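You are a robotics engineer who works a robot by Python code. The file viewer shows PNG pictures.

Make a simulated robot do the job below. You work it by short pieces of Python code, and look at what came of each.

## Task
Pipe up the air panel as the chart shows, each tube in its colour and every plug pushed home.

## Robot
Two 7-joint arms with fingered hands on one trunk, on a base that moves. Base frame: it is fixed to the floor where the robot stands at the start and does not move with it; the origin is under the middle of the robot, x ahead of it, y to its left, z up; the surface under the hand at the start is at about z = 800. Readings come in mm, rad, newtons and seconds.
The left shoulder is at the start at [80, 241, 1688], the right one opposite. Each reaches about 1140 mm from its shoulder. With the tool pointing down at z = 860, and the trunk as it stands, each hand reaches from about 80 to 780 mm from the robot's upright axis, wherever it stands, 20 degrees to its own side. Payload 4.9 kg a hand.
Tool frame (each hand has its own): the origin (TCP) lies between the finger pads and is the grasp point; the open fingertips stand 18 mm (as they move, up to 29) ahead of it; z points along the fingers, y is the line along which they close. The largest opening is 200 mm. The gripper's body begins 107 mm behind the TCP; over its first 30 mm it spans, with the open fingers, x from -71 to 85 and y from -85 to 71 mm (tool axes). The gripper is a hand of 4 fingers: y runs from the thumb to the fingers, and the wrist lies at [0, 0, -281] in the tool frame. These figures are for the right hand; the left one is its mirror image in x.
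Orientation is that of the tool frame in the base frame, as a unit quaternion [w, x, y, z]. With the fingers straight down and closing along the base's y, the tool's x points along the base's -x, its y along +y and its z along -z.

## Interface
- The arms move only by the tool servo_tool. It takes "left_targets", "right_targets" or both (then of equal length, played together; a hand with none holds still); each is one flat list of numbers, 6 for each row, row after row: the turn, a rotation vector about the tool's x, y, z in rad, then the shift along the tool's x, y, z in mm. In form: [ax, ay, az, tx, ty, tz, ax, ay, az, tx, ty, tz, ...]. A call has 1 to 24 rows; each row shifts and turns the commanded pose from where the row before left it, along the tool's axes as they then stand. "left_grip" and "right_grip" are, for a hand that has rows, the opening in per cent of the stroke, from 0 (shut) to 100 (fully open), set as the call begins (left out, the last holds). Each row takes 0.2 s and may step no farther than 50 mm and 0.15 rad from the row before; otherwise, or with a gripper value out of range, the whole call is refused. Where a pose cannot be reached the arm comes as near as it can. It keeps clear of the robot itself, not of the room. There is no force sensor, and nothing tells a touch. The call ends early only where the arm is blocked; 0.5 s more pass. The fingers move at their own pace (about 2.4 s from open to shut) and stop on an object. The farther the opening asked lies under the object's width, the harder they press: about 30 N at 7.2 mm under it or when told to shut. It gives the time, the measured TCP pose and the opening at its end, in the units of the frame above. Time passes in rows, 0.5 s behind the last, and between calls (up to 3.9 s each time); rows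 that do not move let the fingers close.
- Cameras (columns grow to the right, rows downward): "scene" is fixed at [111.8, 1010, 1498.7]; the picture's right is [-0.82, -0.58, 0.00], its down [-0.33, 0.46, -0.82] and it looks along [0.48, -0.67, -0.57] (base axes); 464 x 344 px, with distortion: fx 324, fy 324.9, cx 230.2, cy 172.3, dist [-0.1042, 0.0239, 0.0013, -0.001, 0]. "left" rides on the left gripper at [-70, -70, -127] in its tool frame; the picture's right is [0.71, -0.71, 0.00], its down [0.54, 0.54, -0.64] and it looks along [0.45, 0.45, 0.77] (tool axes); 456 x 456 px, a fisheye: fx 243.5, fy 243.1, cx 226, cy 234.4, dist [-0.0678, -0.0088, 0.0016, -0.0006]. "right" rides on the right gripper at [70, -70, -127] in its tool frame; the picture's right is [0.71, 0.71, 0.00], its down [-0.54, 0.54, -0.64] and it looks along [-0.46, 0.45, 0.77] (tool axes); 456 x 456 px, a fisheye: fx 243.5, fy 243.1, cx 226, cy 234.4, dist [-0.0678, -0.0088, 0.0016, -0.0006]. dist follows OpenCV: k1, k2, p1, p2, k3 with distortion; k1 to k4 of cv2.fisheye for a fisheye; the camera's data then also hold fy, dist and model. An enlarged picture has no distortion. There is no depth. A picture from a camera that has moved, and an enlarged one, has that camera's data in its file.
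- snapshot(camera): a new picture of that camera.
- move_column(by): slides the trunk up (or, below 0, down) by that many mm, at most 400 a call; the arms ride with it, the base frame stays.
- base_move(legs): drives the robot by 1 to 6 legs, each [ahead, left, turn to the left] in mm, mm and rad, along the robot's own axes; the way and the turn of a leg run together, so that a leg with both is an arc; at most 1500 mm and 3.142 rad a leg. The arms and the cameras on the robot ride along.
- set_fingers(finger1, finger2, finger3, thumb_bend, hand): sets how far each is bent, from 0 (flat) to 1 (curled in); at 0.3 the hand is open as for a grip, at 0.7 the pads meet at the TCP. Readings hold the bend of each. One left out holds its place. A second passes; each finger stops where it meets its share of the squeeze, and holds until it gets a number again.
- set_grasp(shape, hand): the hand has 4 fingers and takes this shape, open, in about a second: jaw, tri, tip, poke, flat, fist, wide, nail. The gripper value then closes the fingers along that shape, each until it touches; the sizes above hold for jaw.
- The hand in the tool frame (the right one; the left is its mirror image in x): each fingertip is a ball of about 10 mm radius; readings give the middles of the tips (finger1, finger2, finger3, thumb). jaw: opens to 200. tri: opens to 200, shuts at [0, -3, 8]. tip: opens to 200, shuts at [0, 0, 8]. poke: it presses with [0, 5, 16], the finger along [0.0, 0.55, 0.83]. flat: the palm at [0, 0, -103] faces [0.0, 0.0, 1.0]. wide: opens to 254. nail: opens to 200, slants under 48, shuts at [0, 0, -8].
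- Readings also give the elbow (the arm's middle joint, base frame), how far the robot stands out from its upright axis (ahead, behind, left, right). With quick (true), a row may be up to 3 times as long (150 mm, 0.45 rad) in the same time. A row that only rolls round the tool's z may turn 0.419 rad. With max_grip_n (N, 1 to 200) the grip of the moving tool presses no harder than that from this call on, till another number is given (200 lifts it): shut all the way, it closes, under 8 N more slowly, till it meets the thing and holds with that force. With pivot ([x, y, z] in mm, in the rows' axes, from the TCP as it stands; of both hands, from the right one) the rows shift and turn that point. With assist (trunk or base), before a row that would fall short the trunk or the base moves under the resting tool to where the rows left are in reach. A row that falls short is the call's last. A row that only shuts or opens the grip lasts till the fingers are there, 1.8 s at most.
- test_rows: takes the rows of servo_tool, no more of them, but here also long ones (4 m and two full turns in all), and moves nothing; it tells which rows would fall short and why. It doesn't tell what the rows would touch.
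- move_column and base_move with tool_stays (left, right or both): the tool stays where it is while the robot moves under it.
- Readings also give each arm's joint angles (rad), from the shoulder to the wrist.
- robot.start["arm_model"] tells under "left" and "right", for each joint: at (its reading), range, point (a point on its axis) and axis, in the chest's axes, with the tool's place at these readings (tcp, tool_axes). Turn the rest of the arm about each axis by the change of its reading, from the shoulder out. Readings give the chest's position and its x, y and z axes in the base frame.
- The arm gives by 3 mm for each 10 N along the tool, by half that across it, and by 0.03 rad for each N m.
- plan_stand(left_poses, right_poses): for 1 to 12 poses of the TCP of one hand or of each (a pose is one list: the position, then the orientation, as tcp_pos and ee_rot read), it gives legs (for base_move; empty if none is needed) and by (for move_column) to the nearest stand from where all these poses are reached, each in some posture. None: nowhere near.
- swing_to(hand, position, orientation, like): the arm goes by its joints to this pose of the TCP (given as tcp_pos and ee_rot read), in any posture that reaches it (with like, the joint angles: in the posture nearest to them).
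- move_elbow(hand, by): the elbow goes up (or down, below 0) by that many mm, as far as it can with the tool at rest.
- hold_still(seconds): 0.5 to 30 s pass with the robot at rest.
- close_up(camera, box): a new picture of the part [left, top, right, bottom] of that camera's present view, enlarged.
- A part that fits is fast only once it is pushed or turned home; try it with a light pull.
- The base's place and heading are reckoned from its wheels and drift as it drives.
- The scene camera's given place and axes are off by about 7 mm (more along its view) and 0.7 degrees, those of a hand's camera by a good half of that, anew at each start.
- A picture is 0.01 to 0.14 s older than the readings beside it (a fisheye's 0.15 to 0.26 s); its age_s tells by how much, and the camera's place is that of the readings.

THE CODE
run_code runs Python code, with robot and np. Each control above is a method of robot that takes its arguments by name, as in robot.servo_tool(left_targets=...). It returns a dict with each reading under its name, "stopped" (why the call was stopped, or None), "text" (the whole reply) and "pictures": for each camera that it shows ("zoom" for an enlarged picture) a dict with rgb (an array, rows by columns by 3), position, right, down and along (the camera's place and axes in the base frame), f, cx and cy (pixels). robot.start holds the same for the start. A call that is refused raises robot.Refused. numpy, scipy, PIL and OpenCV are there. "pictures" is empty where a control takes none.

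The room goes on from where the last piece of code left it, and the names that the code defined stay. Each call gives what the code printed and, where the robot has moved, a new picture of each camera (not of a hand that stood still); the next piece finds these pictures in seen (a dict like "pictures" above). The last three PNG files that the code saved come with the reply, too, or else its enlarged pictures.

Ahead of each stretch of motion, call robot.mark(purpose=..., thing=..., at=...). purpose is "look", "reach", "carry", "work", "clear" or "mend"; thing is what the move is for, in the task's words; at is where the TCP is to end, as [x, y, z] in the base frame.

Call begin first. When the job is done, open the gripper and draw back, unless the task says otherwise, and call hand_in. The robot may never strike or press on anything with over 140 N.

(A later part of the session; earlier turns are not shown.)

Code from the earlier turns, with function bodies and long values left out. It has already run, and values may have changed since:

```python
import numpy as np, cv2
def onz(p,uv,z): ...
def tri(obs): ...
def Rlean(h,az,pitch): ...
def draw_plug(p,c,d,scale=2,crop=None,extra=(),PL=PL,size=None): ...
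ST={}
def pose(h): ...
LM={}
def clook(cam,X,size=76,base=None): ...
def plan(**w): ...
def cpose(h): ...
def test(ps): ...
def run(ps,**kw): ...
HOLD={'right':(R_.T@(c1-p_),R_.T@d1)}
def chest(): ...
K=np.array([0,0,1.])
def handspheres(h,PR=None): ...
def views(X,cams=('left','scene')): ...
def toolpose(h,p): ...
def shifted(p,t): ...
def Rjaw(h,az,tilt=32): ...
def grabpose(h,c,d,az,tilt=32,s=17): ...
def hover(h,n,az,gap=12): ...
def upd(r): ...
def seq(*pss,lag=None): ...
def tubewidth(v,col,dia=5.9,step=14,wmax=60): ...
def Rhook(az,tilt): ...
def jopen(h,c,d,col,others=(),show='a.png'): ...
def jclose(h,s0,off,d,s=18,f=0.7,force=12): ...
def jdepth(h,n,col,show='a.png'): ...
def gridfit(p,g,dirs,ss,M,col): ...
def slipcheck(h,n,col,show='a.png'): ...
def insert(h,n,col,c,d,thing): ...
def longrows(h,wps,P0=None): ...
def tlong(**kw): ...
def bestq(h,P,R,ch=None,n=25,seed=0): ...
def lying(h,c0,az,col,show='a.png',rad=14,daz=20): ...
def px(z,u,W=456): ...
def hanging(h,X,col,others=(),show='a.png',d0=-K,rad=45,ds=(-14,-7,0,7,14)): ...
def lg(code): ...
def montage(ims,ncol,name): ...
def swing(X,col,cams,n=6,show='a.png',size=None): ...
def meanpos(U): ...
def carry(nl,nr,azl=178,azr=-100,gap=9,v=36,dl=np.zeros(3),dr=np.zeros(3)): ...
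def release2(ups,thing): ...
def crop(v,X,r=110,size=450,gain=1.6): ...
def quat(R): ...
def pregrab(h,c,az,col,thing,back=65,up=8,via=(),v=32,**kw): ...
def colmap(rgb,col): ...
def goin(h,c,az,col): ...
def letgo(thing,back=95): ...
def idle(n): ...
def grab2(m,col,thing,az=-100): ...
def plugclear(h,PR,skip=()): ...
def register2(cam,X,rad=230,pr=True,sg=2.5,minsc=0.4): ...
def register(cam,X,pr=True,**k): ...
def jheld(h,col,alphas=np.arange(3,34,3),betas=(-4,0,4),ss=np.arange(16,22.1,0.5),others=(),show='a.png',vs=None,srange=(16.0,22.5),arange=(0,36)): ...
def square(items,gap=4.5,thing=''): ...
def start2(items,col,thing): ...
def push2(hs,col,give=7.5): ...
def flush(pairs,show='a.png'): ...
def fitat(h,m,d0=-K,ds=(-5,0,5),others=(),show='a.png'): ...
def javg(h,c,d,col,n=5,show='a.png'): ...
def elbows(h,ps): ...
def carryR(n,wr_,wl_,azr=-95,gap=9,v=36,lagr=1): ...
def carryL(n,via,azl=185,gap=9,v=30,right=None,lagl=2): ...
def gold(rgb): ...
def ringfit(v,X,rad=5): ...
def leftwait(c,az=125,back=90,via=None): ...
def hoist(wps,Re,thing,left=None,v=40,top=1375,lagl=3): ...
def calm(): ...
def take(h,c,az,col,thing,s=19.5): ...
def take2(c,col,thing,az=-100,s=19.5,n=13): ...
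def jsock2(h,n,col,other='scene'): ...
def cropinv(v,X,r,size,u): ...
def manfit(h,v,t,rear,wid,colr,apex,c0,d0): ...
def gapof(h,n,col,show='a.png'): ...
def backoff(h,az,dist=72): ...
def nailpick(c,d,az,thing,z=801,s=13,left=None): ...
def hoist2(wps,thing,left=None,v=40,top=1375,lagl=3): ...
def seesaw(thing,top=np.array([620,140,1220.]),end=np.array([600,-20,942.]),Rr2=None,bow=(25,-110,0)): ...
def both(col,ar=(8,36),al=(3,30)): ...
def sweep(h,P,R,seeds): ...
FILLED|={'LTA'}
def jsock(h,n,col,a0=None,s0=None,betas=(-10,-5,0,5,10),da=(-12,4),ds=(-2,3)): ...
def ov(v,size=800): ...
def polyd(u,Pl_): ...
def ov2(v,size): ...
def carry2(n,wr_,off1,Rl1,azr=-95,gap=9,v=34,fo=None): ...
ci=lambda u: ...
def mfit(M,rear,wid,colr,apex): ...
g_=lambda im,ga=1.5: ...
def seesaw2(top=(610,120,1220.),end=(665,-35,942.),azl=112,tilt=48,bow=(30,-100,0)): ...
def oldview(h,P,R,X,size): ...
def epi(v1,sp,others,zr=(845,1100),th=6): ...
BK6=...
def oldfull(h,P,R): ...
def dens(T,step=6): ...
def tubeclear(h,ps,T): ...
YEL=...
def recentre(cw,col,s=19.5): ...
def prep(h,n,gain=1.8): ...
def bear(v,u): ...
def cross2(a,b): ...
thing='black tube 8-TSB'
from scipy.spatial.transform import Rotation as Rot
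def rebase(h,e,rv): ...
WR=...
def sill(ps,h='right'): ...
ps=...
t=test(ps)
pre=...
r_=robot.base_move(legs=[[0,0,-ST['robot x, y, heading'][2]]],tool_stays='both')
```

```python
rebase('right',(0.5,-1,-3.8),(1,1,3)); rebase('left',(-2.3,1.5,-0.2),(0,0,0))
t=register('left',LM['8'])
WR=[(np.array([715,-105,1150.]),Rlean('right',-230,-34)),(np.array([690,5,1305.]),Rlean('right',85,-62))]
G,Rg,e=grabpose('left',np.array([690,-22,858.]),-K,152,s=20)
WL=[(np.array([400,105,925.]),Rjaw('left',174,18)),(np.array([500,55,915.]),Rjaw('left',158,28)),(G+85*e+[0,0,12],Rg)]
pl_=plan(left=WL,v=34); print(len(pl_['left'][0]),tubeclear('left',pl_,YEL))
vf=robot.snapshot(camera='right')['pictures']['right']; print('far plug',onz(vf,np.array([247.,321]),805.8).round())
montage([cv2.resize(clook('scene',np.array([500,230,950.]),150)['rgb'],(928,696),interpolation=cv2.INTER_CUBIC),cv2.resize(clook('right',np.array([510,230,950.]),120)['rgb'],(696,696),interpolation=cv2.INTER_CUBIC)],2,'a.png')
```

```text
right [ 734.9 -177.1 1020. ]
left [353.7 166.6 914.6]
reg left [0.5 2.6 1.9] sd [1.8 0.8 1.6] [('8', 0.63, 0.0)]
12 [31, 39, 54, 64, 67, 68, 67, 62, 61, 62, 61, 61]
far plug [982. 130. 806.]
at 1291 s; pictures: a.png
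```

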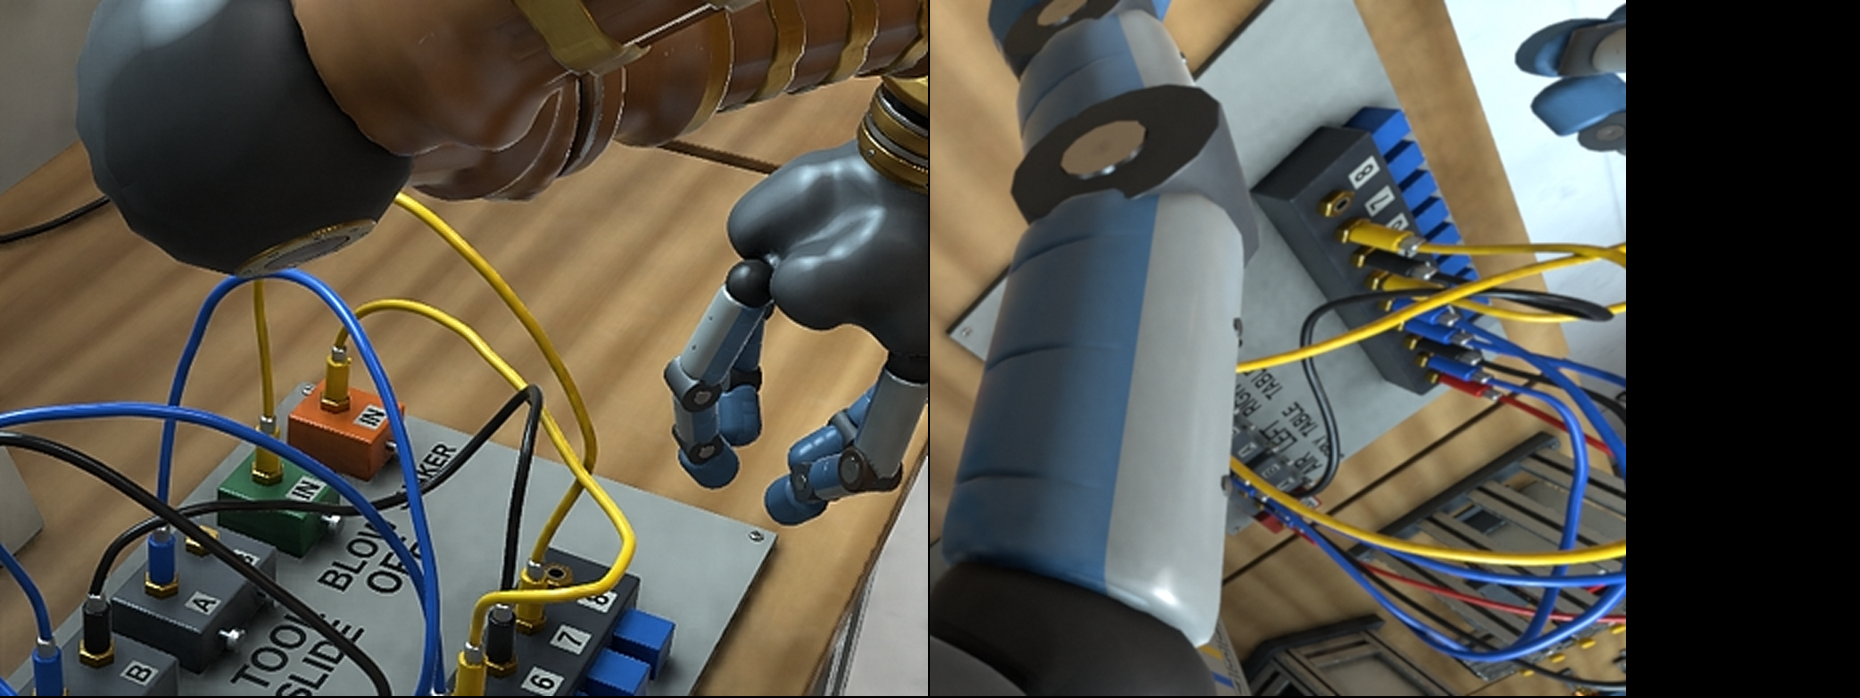

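```python
vz=clook('right',np.array([940,170,806.]),100); vy=clook('right',np.array([510,200,1020.]),200); sy=clook('scene',np.array([500,230,950.]),150)
montage([cv2.resize(g_(vz['rgb'],1.4),(800,800),interpolation=cv2.INTER_CUBIC),cv2.resize(vy['rgb'],(800,800),interpolation=cv2.INTER_CUBIC)],2,'a.png')
```

```text
at 1292 s; pictures: a.png
```

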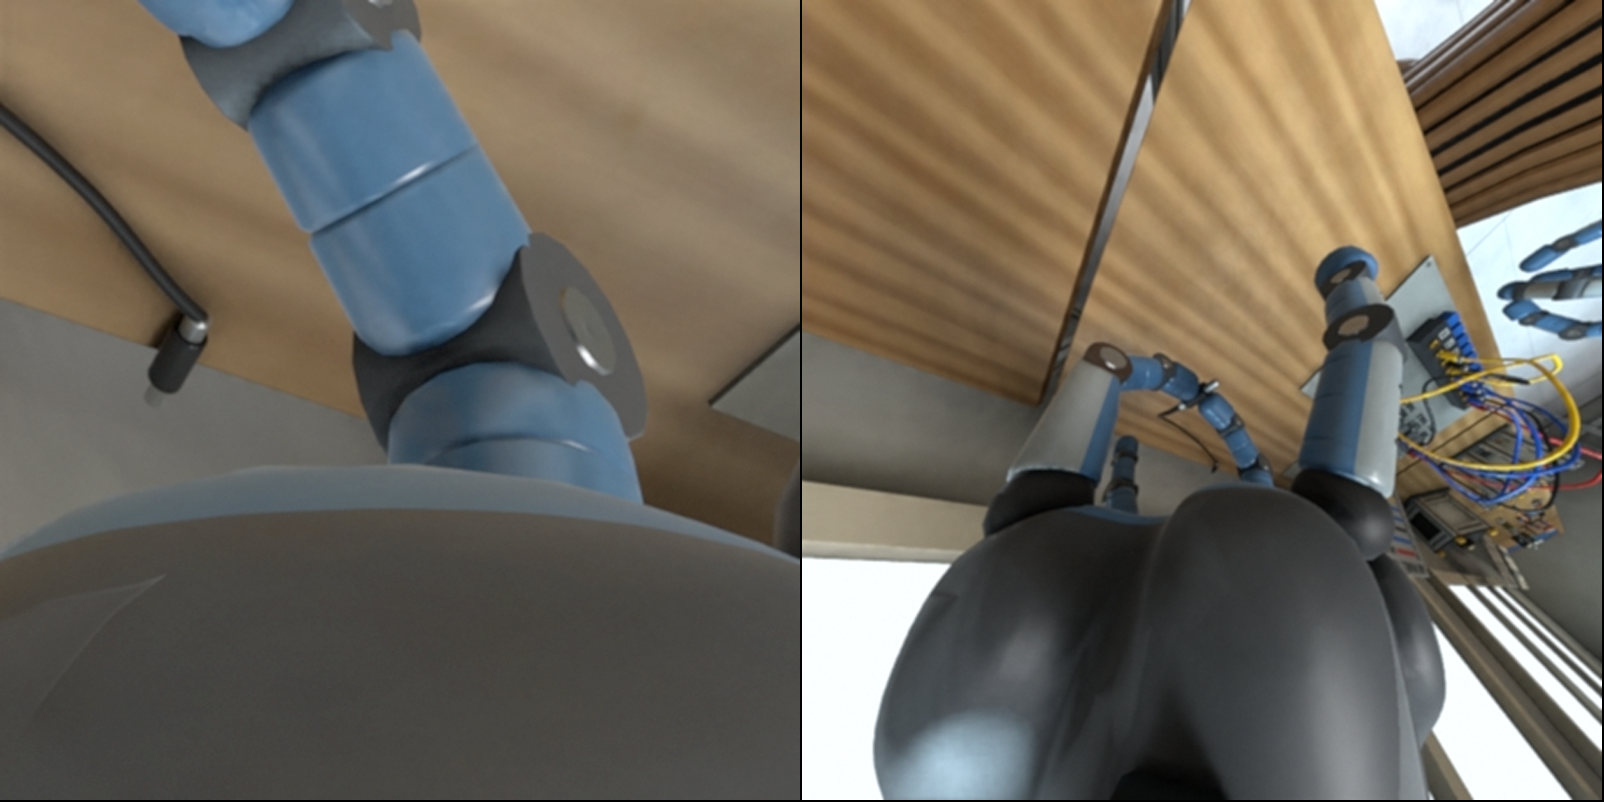

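```python
y7=(np.array([(1458,358),(1490,362),(1520,364),(1550,370),(1570,390),(1578,420),(1565,448),(1530,464),(1480,467),(1435,456),(1400,438)],float)-[802,0])*456/800
epi(sy,np.array([(560,520),(590,465),(585,410),(550,345),(480,270),(400,197),(258,290)],float)/2,[(vy,y7)],th=3,zr=(860,1120))
ps=plan(right=[(np.array([685,-215,1060.]),Rlean('right',-190,-13))],v=25); t=test(ps); print(len(ps['right'][0])-1,t); assert t.startswith('every'); run(ps); print(ST['right_gripper_width'])
vz=clook('right',np.array([930,80,806.]),100)
montage([cv2.resize(g_(vz['rgb'],1.4),(696,696),interpolation=cv2.INTER_CUBIC),cv2.resize(g_(clook('scene',np.array([880,50,860.]),100)['rgb'],1.3),(928,696),interpolation=cv2.INTER_CUBIC)],2,'a.png')
```

```text
[[[385, 346, 964], [409, 288, 917]]]
[[[395, 294, 960]]]
[[[412, 268, 970]]]
[[[432, 273, 1002], [473, 178, 938]]]
[[[470, 279, 1033]]]
[[[521, 269, 1051]]]
[[[556, 338, 1019], [613, 250, 957]]]
4 every row is in reach
right at [ 684.3 -216.7 1055.2] err [-0.7 -1.7 -4.8] [2. 2. 9.] q [0.932, 1.194, -1.452, 1.393, 1.306, -1.796, -0.958] t 1293.0
11.0
at 1295 s; pictures: scene, right, a.png
```

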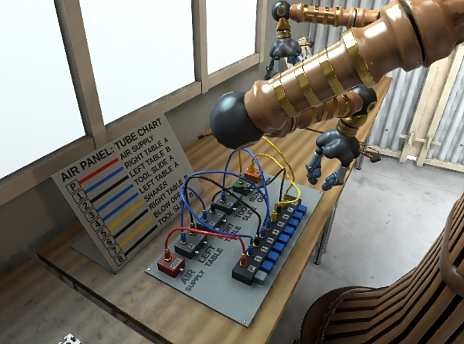

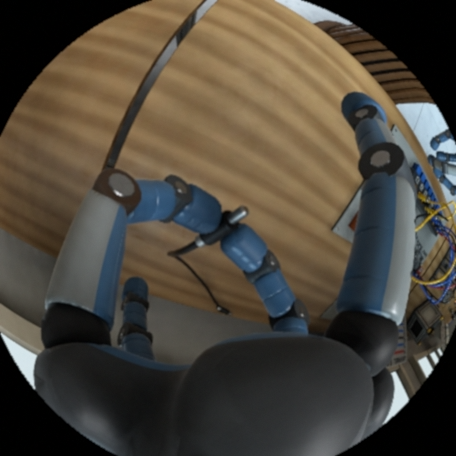

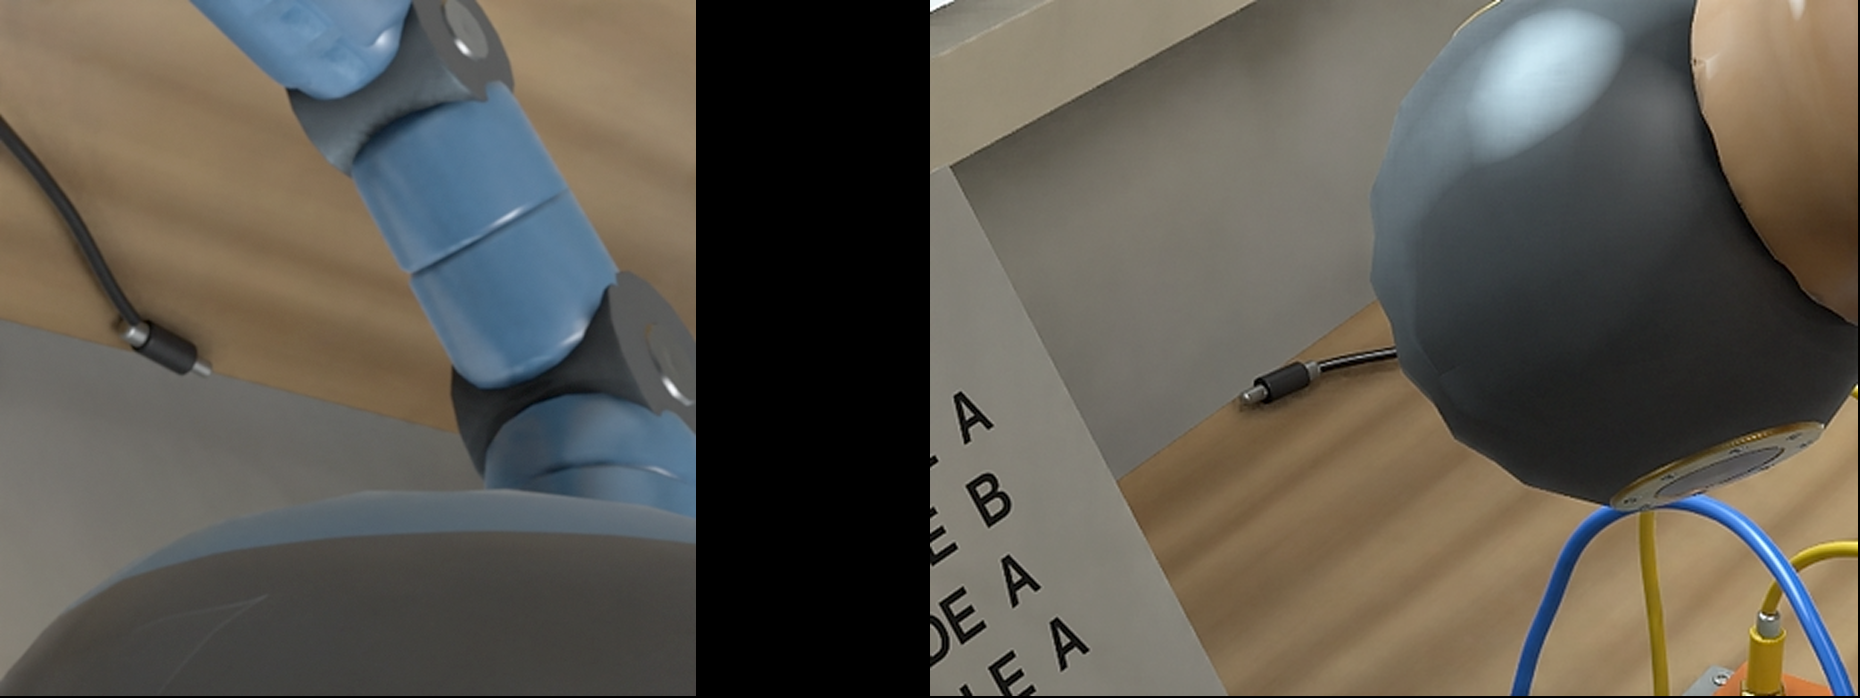

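```python
Y7=np.array([(423.5,277,879),(409,288,917),(395,294,955),(412,275,975),(432,273,1002),(470,279,1033),(521,269,1051),(570,258,1030),(605,251,960),(604,250,879)],float)
WR=[(np.array([680,-140,1180.]),Rlean('right',-232,-35)),(np.array([690,5,1305.]),Rlean('right',85,-62))]
hoist2(WR,thing,left=WL,lagl=2,v=36)
calm()
c,d,m=hanging('left',[690,-22,870],'black')
```

```text
13 27 every row is in reach
row, L-R, L-tube, R-tube, chord
0 351 | 1 342 | 2 330 | 3 308 | 4 281 | 5 266 | 6 262 | 7 265 | 8 272 | 9 259 | 10 237 | 11 204 | 12 185 | 13 179 | 14 183 | 15 187 | 16 190 | 17 192 | 18 194 | 19 196 | 20 198 | 21 200 | 22 203 | 23 209 | 24 218 | 25 225 | 26 229
right at [ 687.5    3.9 1300.7] err [-2.5 -1.1 -4.3] [ 2. -1.  3.] q [1.089, 1.161, -1.29, 1.716, 2.07, -1.243, 0.579] t 1298.8
left at [610.1  21.2 897.1] err [-1.1  1.3  0.3] [ 1. -2.  5.] q [0.178, 1.21, -2.054, 1.688, 0.499, -1.042, 0.709] t 1298.8
right at [ 688.9    5.3 1371.2] err [-1.1  0.3 -3.8] [ 2. -1.  4.] q [1.061, 1.241, -1.213, 1.728, 2.122, -1.26, 0.663] t 1302.1
10.0
guess [690.9 -20.3 865.8] fit [694.3 -22.1 853.4] (162.5, -89.0) 16.2
at 1304 s; pictures: scene, right, left, a.png
```

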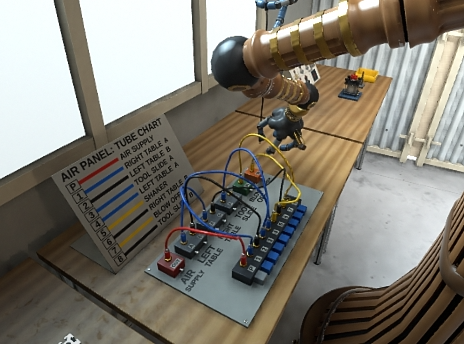

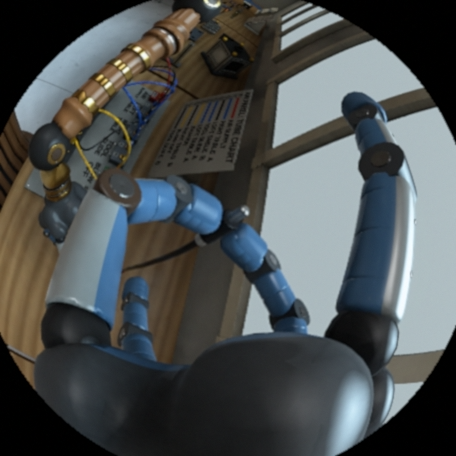

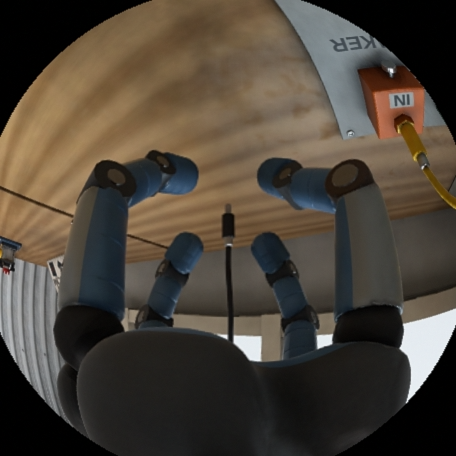

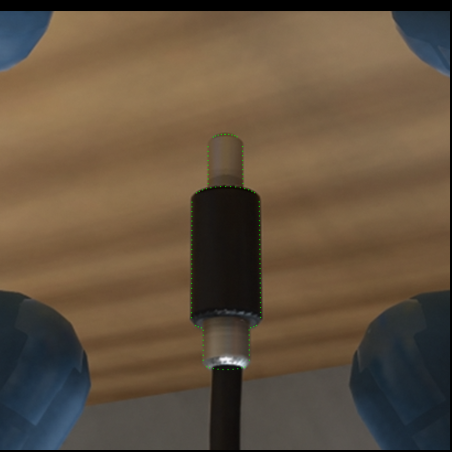

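```python
c,d=take('left',c+[-1,0.5,0],152,'black',thing,s=20); print(ST['left_elbow'])
```

```text
left at [687.9 -19.3 879.9] err [-2.6  1.5  0. ] [ 1. -2.  5.] q [0.049, 1.204, -1.991, 1.382, 0.63, -0.888, 0.564] t 1305.4
[[-6.3, -7.8, 24.7], [-6.3, -7.8, 24.7]]
s 19.5 off [ 1.3 -0.4  0.5] alpha 33.3
left at [689.1 -19.1 881.7] err [-2.4  1.2  1.3] [ 1. -2.  5.] q [0.049, 1.204, -1.99, 1.381, 0.632, -0.888, 0.562] t 1306.1
left at [689.1 -18.9 881.7] err [-2.4  1.4  1.3] [ 1. -2.  5.] q [0.049, 1.206, -1.991, 1.382, 0.632, -0.888, 0.562] t 1307.3
[[-14.9, -0.1, 7.7], [-0.4, 15.6, 7.2], [14.3, -0.2, 7.0], [0.0, -13.4, 6.9]] 11.6
[(998, 17, 19.2), (989, 17, 19.2), (953, 17, 19.3), (829, 10, 20.7), (557, 3, 16.6), (483, 3, 17.2), (270, 7, 17.5)]
left plug [696.4 -23.  856.6] (-22.0, -74.6) 998 | tool [-3.8 -4.  25.5] [-0.19 -0.22  0.96] alpha 16.8 toward -130 | s 18.3 xy [-0.4  0. ]
[477.7, 413.8, 1315.7]
at 1309 s; pictures: scene, left, b.png, a.png
```

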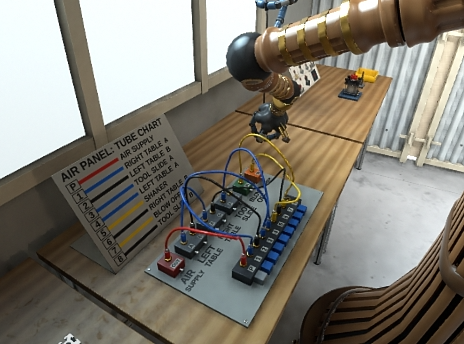

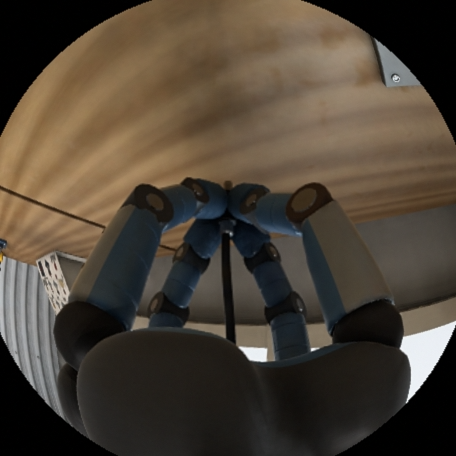

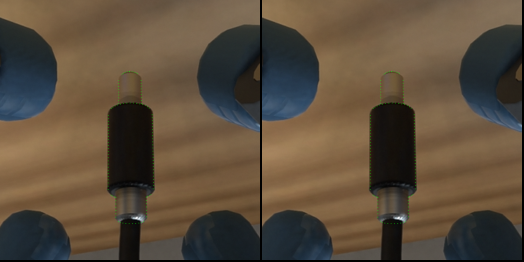

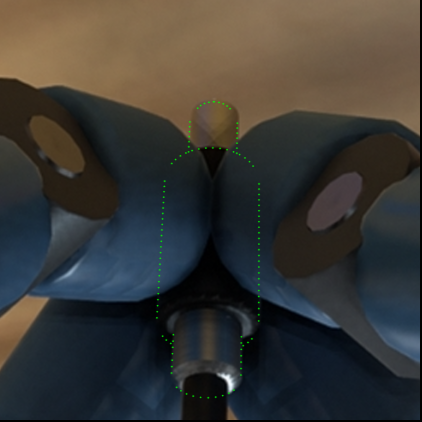

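```python
upd(robot.move_elbow(hand='left',by=-80)); print(ST['left_joint angles'],ST['left_elbow'])
ps=seesaw2(top=(610,120,1220.),end=(600,-20,942.),azl=112,bow=(30,-110,0))
robot.mark(purpose='carry',thing=thing,at=[610,120,1220]); run(ps); print(ST['right_fingertips'],ST['right_gripper_width'],ST['left_fingertips'],ST['left_gripper_width'],ST['left_elbow'])
```

```text
[0.115, 1.002, -1.747, 1.375, 0.51, -1.009, 0.325] [444.5, 433.7, 1244.8]
18 every row is in reach
row, L-R, L-tube, R-tube, chord
0 167 | 1 171 | 2 181 | 3 181 | 4 170 | 5 168 | 6 154 | 7 135 | 8 113 | 9 113 | 10 107 | 11 104 | 12 103 | 13 102 | 14 110 | 15 133 | 16 150 | 17 164 | 18 172
[495, 480, 454, 417, 371, 327, 287, 251, 219, 193, 175, 168, 172, 186, 209, 237, 269, 297, 311]
(array([ 0.76,  1.56, -1.78,  2.15,  1.17, -0.6 , -0.41]), array([ 420.,  706., 1481.])) (array([ 1.24,  0.84, -1.7 ,  1.8 ,  1.2 , -1.3 , -1.63]), array([ 216., -353., 1192.]))
right at [599.7 -22.  939.3] err [-0.3 -2.  -2.7] [-6.  6.  3.] q [1.248, 0.855, -1.705, 1.812, 1.203, -1.299, -1.634] t 1315.9
left at [ 609.8  120.8 1221.3] err [-0.2  0.8  1.3] [ 1. -6.  1.] q [0.766, 1.55, -1.756, 2.168, 1.147, -0.625, -0.393] t 1315.9
[[115.9, -0.6, 5.8], [-0.1, 13.5, -9.5], [-115.5, -0.2, 6.0], [0.9, -12.8, -7.4]] 8.6 [[-14.1, -0.5, 7.4], [0.0, 15.2, 6.8], [14.0, -1.2, 6.4], [0.0, -13.4, 6.9]] 13.5 [419.0, 710.4, 1472.5]
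at 1316 s; pictures: scene, right, left
```

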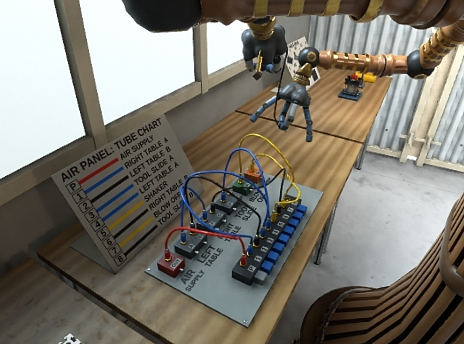

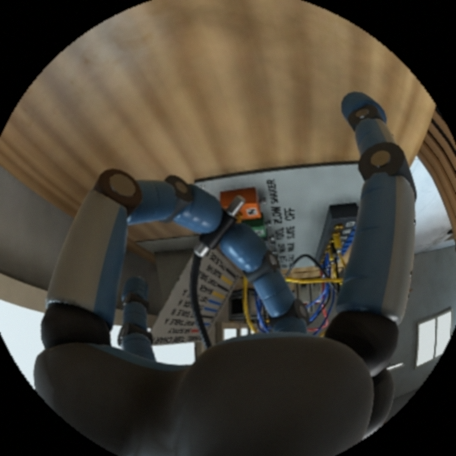

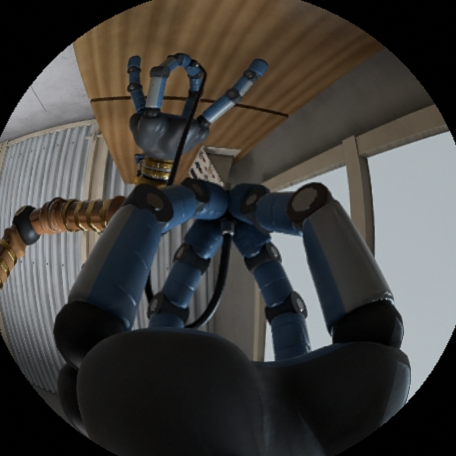

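```python
letgo(thing,back=60); calm()
X=np.array([550,55,905.]); vl=clook('left',X,110); vr=clook('right',X,130); sv=clook('scene',X,76)
montage([vl['rgb'],vr['rgb'],sv['rgb']],3,'a.png')
```

```text
right at [590.7 -80.9 927.8] err [ 1.1 -1.8 -6.2] [-1. -1.  6.] q [1.379, 0.855, -1.723, 1.758, 1.312, -1.272, -1.826] t 1318.6
at 1337 s; pictures: scene, right, a.png
```

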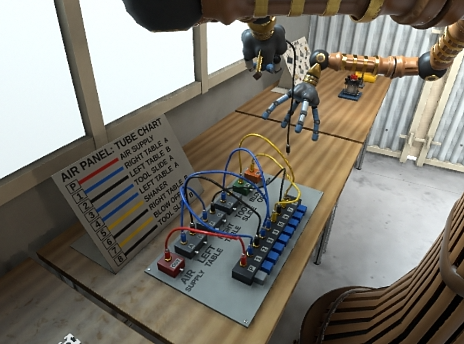

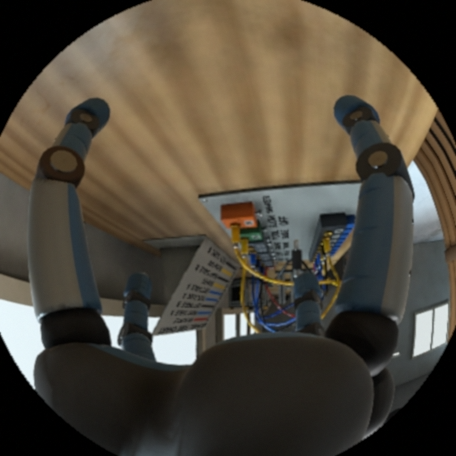

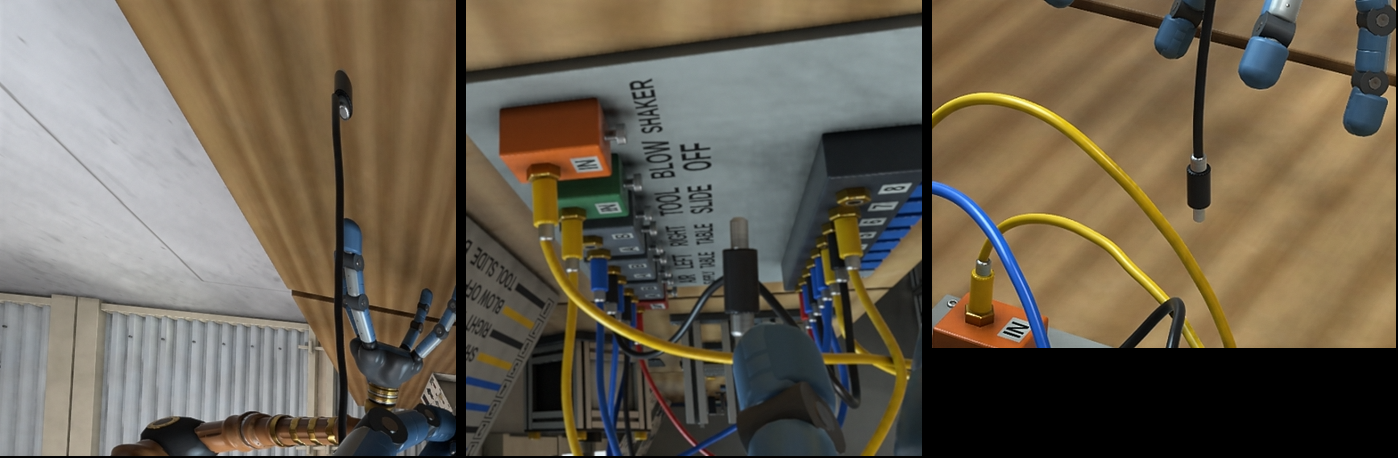

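```python
m,e=tri([(vl,np.array([343.,92])),(vr,np.array([274.,280]))]); print(m.round(1),e)
c,d=take2(m+[-1,-2,-12.5],'black',thing,s=19.5)
```

```text
[523.7  79.5 923. ] [0.43, 0.43]
[139, 140, 141, 142, 142, 138, 120, 94, 70, 47, 28, 13, 3, 0]
right at [519.8  72.7 934.5] err [-1.6 -1.9 -5.9] [-4.  1.  4.] q [1.379, 0.726, -1.885, 2.025, 1.04, -1.281, -1.494] t 1340.0
[[6.1, -6.9, 20.9], [3.4, -6.3, 23.9], [2.3, -7.7, 24.6], [2.3, -7.7, 24.8]]
s 16.3 off [-4.7  1.1  4.2] alpha 45.6
right at [523.1  77.9 937.2] err [-0.9 -1.1 -5.3] [-4.  1.  4.] q [1.361, 0.723, -1.873, 2.025, 1.038, -1.286, -1.484] t 1344.7
right at [522.9  77.9 937.1] err [-1.1 -1.1 -5.4] [-4.  1.  4.] q [1.363, 0.723, -1.874, 2.025, 1.037, -1.286, -1.484] t 1346.0
[[14.2, 0.1, 7.6], [0.5, 13.7, 9.0], [-16.4, -1.0, 7.9], [1.1, -15.4, 8.2]] 10.6
[(1388, 28, 22.0), (1301, 29, 21.8), (1166, 33, 21.2), (1134, 12, 17.6), (1086, 15, 16.4), (706, 5, 23.3), (685, 8, 20.3)]
right plug [524.3  83.7 909.3] (119.3, -84.6) 1388 | tool [ 7.3 -7.6 27.7] [ 0.37 -0.28  0.89] alpha 27.7 toward -38 | s 22.2 xy [-0.9 -1.3]
[(785, 14, 18.9), (735, 14, 19.1), (683, 6, 17.1), (683, 5, 17.1), (652, 11, 19.7), (618, 9, 18.2), (499, 12, 16.5)]
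left plug [ 614.7  106.5 1199.2] (-66.0, -56.5) 785 | tool [-3.2 -3.6 25.2] [-0.17 -0.19  0.97] alpha 14.5 toward -132 | s 17.8 xy [-0.2 -0.3]
at 1346 s; pictures: scene, right, b.png, a.png
```

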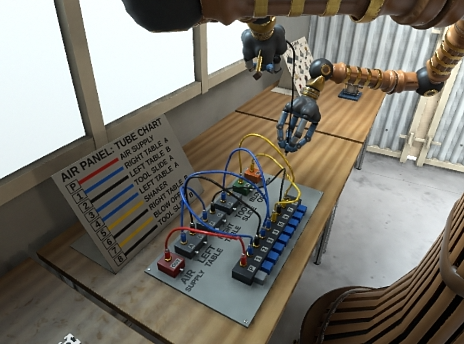

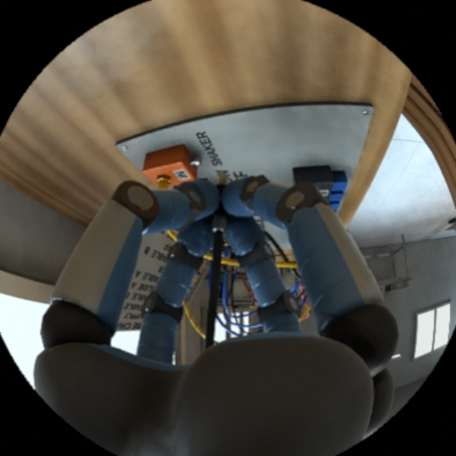

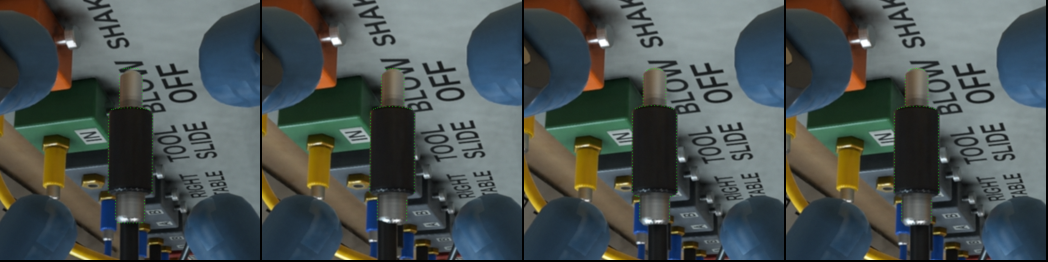

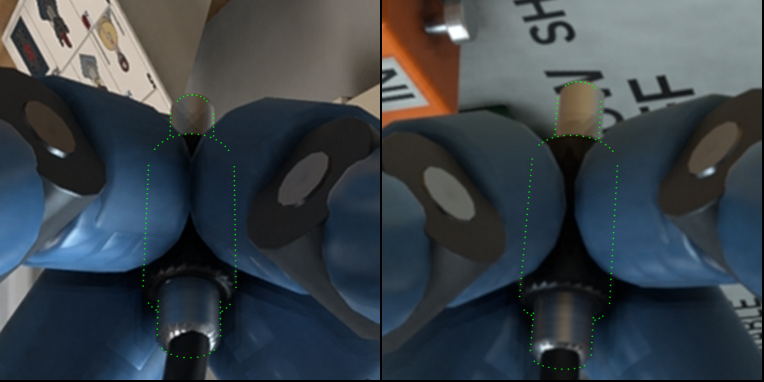

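```python
B3=np.array([(593,365,879),(592,366,950),(578,368,1020),(545,372,1070),(510,378,1080)],float)
for a in(-30,-22,-15,-8):
    H=hover('right','TSB',a,-13); one={'right':([H[0]],[H[1]])}; print(a,plugclear('right',H),tubeclear('right',one,B3),tubeclear('right',one,Y7),tubeclear('right',one,BK6))
ps,Hr,ok=carry2('TSB',[(575,85,1000),(672,150,1005),(72,-35,60),(45,-12,14)],(45,85,275),Rjaw('left',104,46),azr=-16,v=32)
print(tubeclear('right',ps,YEL),tubeclear('right',ps,Y7),tubeclear('right',ps,B3),elbows('right',ps),[plugclear('right',(a,b)) for a,b in zip(*ps['right'])][-8:])
```

```text
-30 9.3 [0] [-3] [29]
-22 9.1 [-5] [2] [25]
-15 9.2 [-9] [3] [20]
-8 9.8 [-12] [5] [17]
17 every row is in reach
row, L-R, L-tube, R-tube, chord
0 127 | 1 121 | 2 115 | 3 110 | 4 105 | 5 101 | 6 97 | 7 94 | 8 92 | 9 90 | 10 89 | 11 89 | 12 88 | 13 83 | 14 86 | 15 89 | 16 92 | 17 95
[293, 288, 284, 281, 279, 277, 275, 274, 273, 273, 274, 274, 276, 277, 280, 282, 286, 291]
(array([ 1.23,  1.38, -1.71,  1.89,  1.93, -0.9 , -1.65]), array([ 252.,  830., 1402.])) [ 645.  405. 1171.]
[72, 71, 74, 78, 83, 85, 87, 91, 94, 92, 89, 94, 106, 113, 104, 95, 91, 89] [156, 153, 148, 143, 139, 134, 125, 116, 107, 91, 68, 46, 38, 36, 20, 3, 4, 3] [266, 264, 259, 254, 250, 244, 234, 223, 209, 187, 157, 125, 96, 77, 55, 30, 5, -7] (array([ 0.03,  1.03, -1.48,  0.92,  1.55, -1.46, -2.82]), array([ 454.,  -23., 1266.])) [112.2, 107.5, 92.1, 82.5, 61.3, 45.9, 24.9, 19.0]
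at 1346 s; pictures: scene
```

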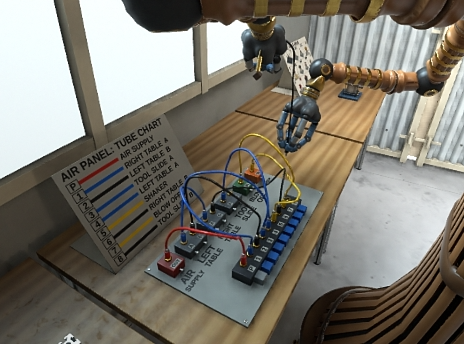

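```python
ps,Hr,ok=carry2('TSB',[(575,85,1000),(674,150,1005),(76,-28,60),(45,-6,14)],(40,90,275),Rjaw('left',104,46),azr=-24,v=32); assert ok
print(tubeclear('right',ps,Y7),tubeclear('right',ps,B3))
robot.mark(purpose='carry',thing=thing,at=Hr.tolist()); run(ps)
c,d=jsock2('right','TSB','black',other='left')
```

```text
17 every row is in reach
row, L-R, L-tube, R-tube, chord
0 127 | 1 121 | 2 115 | 3 110 | 4 105 | 5 101 | 6 98 | 7 96 | 8 94 | 9 93 | 10 93 | 11 93 | 12 93 | 13 95 | 14 98 | 15 102 | 16 105 | 17 110
[293, 288, 284, 281, 279, 277, 275, 274, 273, 273, 274, 275, 276, 278, 280, 283, 286, 292]
(array([ 1.25,  1.38, -1.71,  1.91,  1.93, -0.9 , -1.66]), array([ 245.,  833., 1402.])) [ 640.  410. 1171.]
[156, 153, 147, 143, 139, 132, 122, 114, 103, 83, 60, 44, 40, 39, 20, 10, 6, 2] [266, 264, 259, 254, 250, 243, 232, 219, 203, 177, 147, 117, 93, 78, 55, 31, 9, -3]
right at [598.7 317.4 890.8] err [-1.  -2.6 -4.8] [-6. -1.  4.] q [0.119, 0.993, -1.485, 1.042, 1.506, -1.419, -2.658] t 1350.8
left at [ 636.2  410.6 1170.9] err [-3.5  0.6  0.3] [-6. -1.  3.] q [1.269, 1.363, -1.698, 1.936, 1.902, -0.913, -1.635] t 1350.8
reg right [0.9 3.5 1.1] sd [1.7 1.  1.5] [('TSB', 0.91, 0.0)]
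[(954, 23, 22.0), (945, 23, 22.1), (945, 23, 22.1), (939, 20, 22.7), (926, 21, 22.3), (906, 18, 24.1), (895, 21, 22.7)]
right plug [593.4 321.3 862.2] (-179.2, -85.1) 954 | tool [ 7.4 -6.1 28.3] [ 0.34 -0.21  0.92] alpha 23.4 toward -32 | s 22.2 xy [-0.1 -1.5]
tip-hole [-5.9 -5.4  3.8] (-179.2, -85.1)
at 1358 s; pictures: scene, right, left, a.png
```

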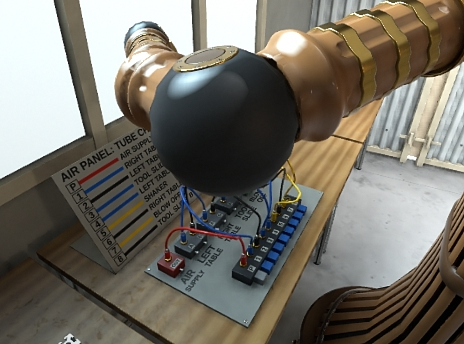

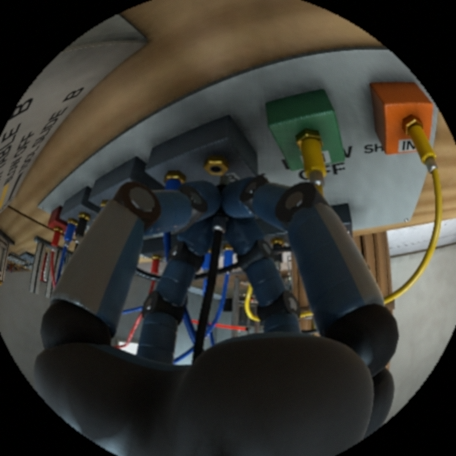

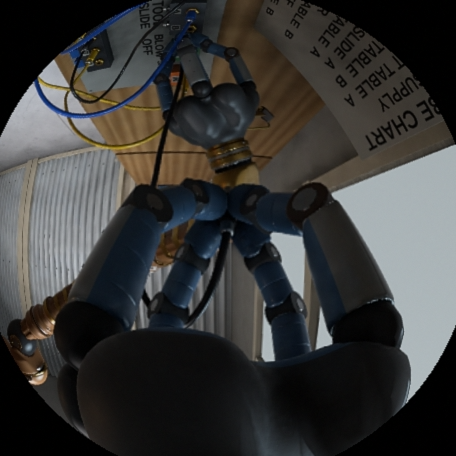

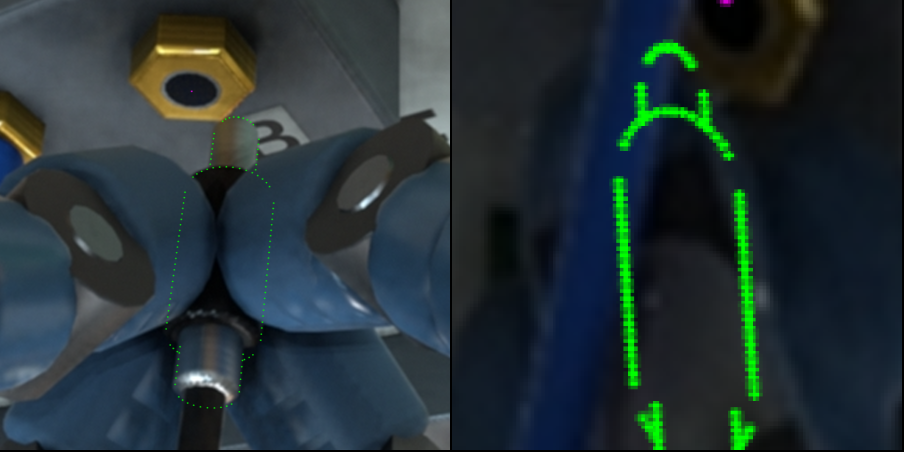

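```python
square([('right','TSB',c,d)],gap=6.0)
c,d=jsock2('right','TSB','black',other='left')
```

```text
right at [598.8 323.  894. ] err [-3.2 -2.4 -4.2] [-5.  3.  6.] q [0.155, 0.991, -1.511, 1.141, 1.435, -1.372, -2.599] t 1363.6
reg right [1.4 3.1 0.3] sd [1.6 0.9 1.7] [('TSB', 0.87, 0.0)]
[(1238, 22, 22.5), (1216, 22, 22.2), (1213, 22, 22.1), (1212, 22, 22.2), (1178, 20, 23.2), (1034, 16, 23.9), (1022, 16, 23.8)]
right plug [597.3 325.9 863.8] (154.2, -87.8) 1238 | tool [ 7.1 -5.7 29.1] [ 0.31 -0.19  0.93] alpha 21.6 toward -31 | s 22.7 xy [-0.1 -1.4]
tip-hole [-1.8 -0.2  6.3] (154.2, -87.8)
at 1371 s; pictures: scene, right, a.png
```

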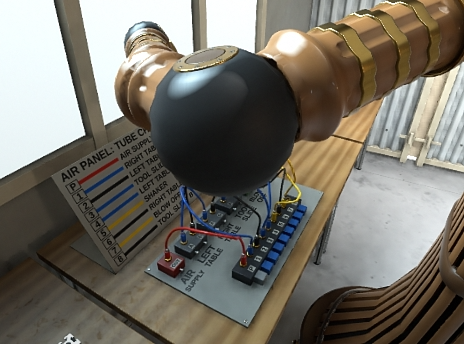

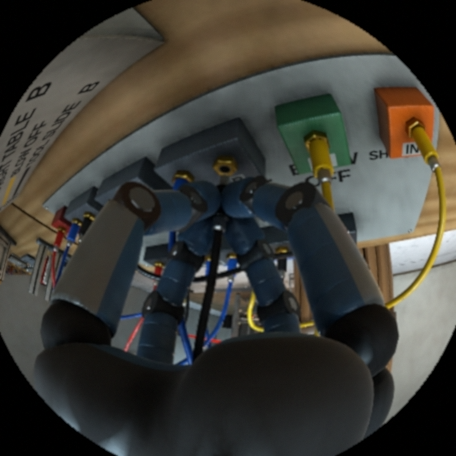

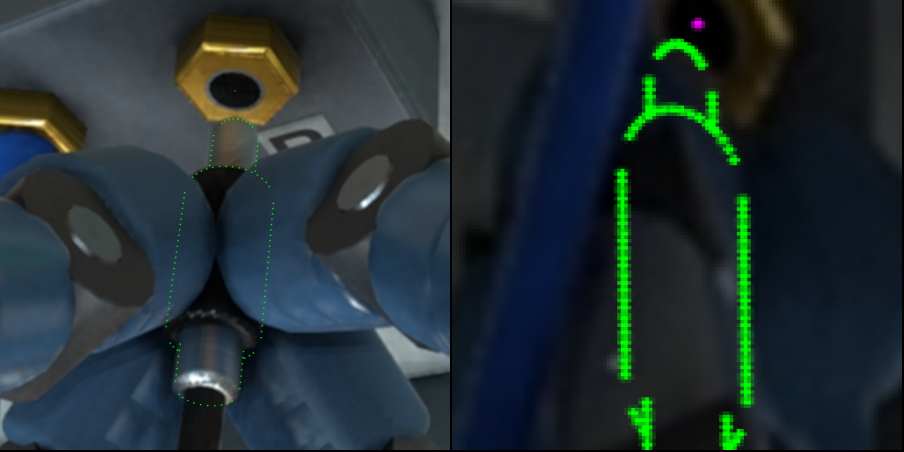

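```python
def tipnow(h,n):
    t=register(h,LM[n],pr=False); v=views(LM[n]+[0,0,12],(h,))[0]; p_,R_=toolpose(h,v); ct,dt=HOLD[h]; c=p_-t+R_@ct; d=R_@dt
    print('tip-hole',(c+13*d-LM[n]).round(1),'t',t.round(1)); return c,d,draw_plug(shifted(v,t),c,d,3,30,size=500,extra=[LM[n]])
P,R=cpose('right'); dl=LM['TSB']+[0,0,2.5]-(c+13*d)
run(plan(right=[(P+dl,R)],n=2))
c,d,im=tipnow('right','TSB'); montage([im],1,'c.png')
```

```text
right at [599.7 324.3 888.6] err [-4.1 -1.3 -5.8] [-2.  4.  3.] q [0.147, 0.988, -1.508, 1.124, 1.435, -1.368, -2.611] t 1376.5
tip-hole [0.5 4.2 2.6] t [0. 0. 0.]
at 1379 s; pictures: scene, right, c.png
```

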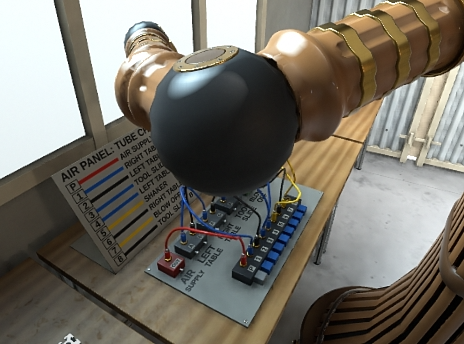

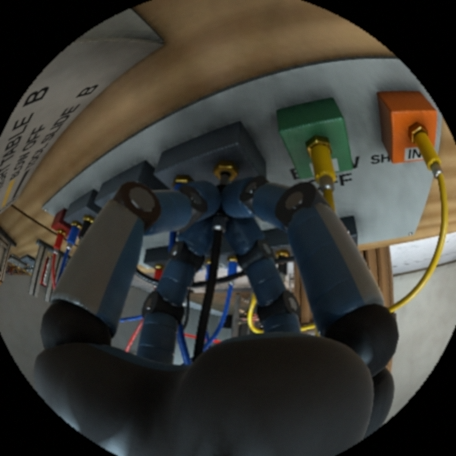

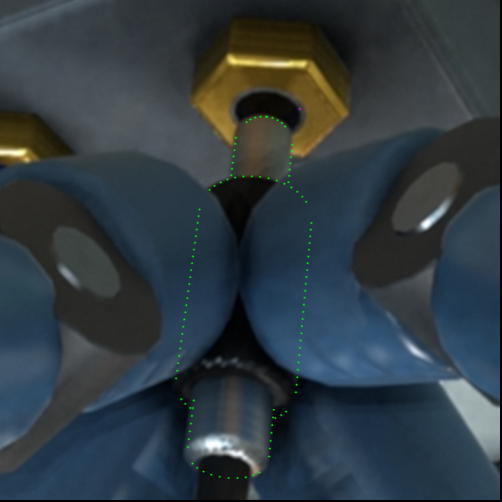

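```python
tipw=LM['TSB']+np.array([-0.7,0.8,2.3])
ok=start2([('right','TSB',tipw+13*K,-K)],'black',thing)
if ok: push2(('right',),'black',give=8)
```

```text
right at [600.9 321.8 882.5] err [-3.6 -3.  -3.6] [-1.  8.  5.] q [0.141, 0.981, -1.504, 1.101, 1.435, -1.363, -2.627] t 1380.6
right no-slip tip-hole [ 2.   1.1 -3.9] slip 0.5 give 2.2
right at [601.6 322.9 874.1] err [-2.9 -1.9  3. ] [1. 4. 5.] q [0.127, 0.972, -1.497, 1.072, 1.431, -1.354, -2.648] t 1385.2
right gap if no slip 0.0 give 8.8
at 1388 s; pictures: scene, right, b.png, a.png
```

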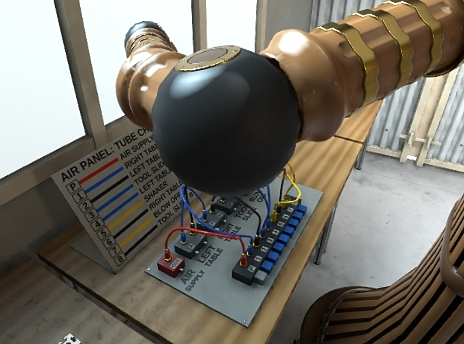

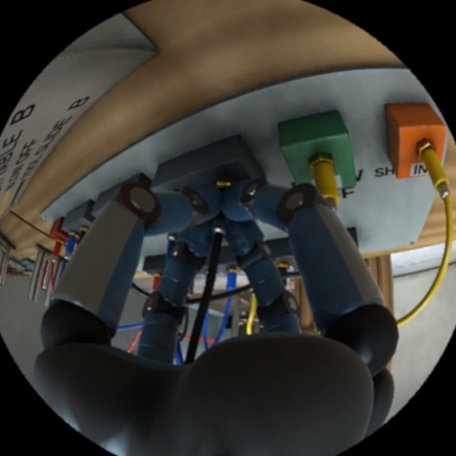

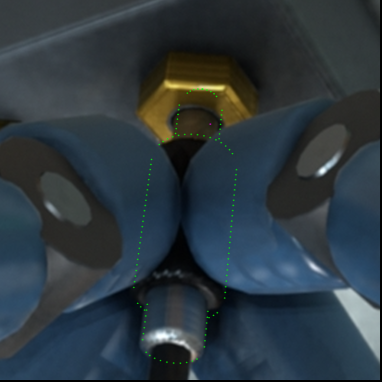

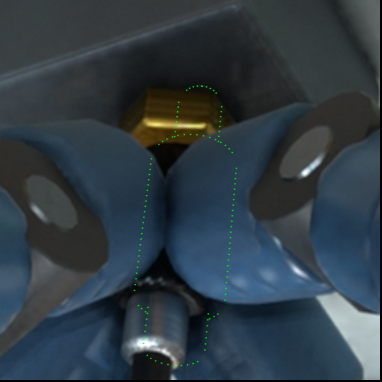

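```python
P,R=cpose('right'); u=(pose('right')[0]-P)[2]+4.5
robot.mark(purpose='clear',thing=thing,at=(P+[0,0,30]).tolist())
run({'right':(np.array([P,P+[0,0,u/2],P+[0,0,u]]),np.array([R]*3))})
run(plan(right=[(P+[0,0,u],R)],n=1),right_grip=17); print(ST['right_fingertips'])
ims=[]
for n in('TSB','TSA','BLOW','SHK'):
    X=LM[n]+[1.4,3.1,0.3]; v=clook('right',X+[0,0,8],76); ims.append(crop(v,X+[0,0,3],r=int(np.clip(17*v['f']/np.linalg.norm(X-v['position']),30,200)),size=340))
montage(ims,4,'a.png')
```

```text
right at [601.1 321.5 873.6] err [-3.4 -3.3 -5. ] [-1.  1.  6.] q [0.141, 0.99, -1.527, 1.103, 1.445, -1.346, -2.623] t 1389.1
right at [600.1 321.9 872.3] err [-4.4 -2.9 -6.3] [-4.  2.  2.] q [0.141, 0.986, -1.527, 1.1, 1.443, -1.346, -2.623] t 1390.7
[[26.3, 0.2, 7.7], [0.4, 27.0, 8.3], [-27.8, 0.7, 7.0], [0.0, -27.1, 7.8]]
at 1394 s; pictures: scene, right, a.png
```

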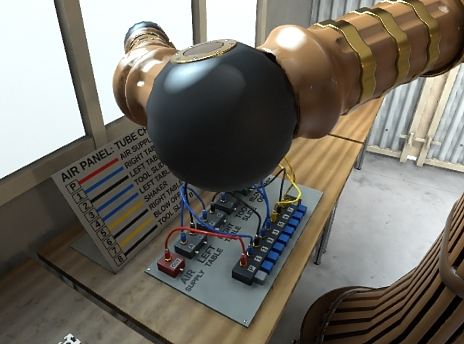

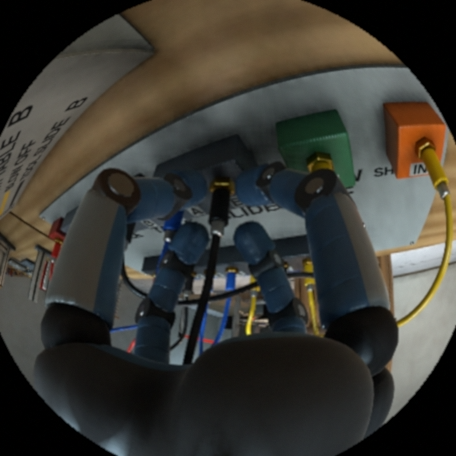

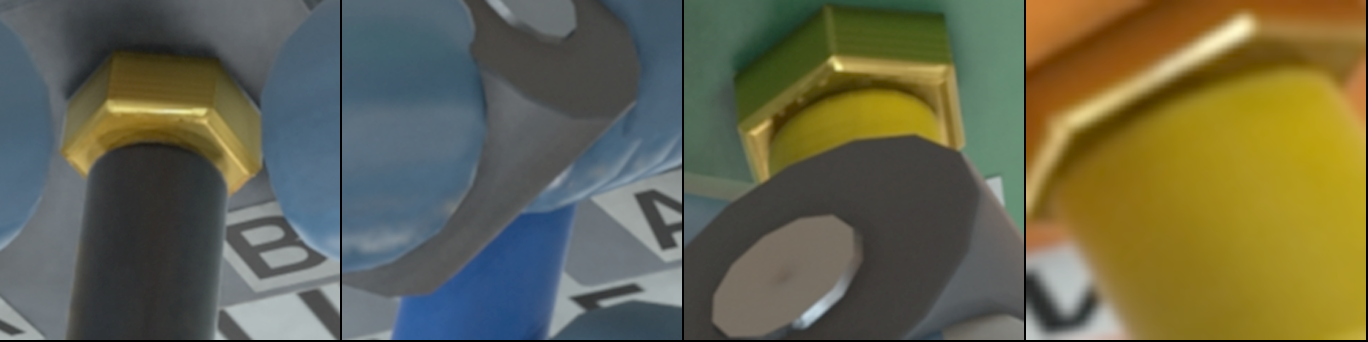

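```python
t=np.array([1.4,3.1,0.3]); n='TSB'; v=views(LM[n]+[0,0,20],('right',))[0]; vv=shifted(v,t)
ims=[]
for g0 in(0,2):
    ims.append(draw_plug(vv,LM[n]+g0*K,-K,3,30,size=600,extra=[LM[n]]))
montage(ims,2,'a.png')
p_,R_=pose('right'); print('fingertip centre',(p_+R_@np.mean(ST['right_fingertips'],0)-t-LM[n]).round(1))
for a in(0,8,14): 
    Rr=Rot.from_rotvec([0,0,np.radians(a)]).as_matrix(); print(a,[plugclear('right',(LM[n]+Rr@(p_-t-LM[n]),Rr@R_),skip=[k for k in FILLED if k!=m_]) for m_ in('TSA','BLOW')])
```

```text
fingertip centre [-1.4 -2.5 20.8]
0 [4.2, 9.9]
8 [6.3, 17.0]
14 [8.2, 22.0]
at 1399 s; pictures: a.png
```

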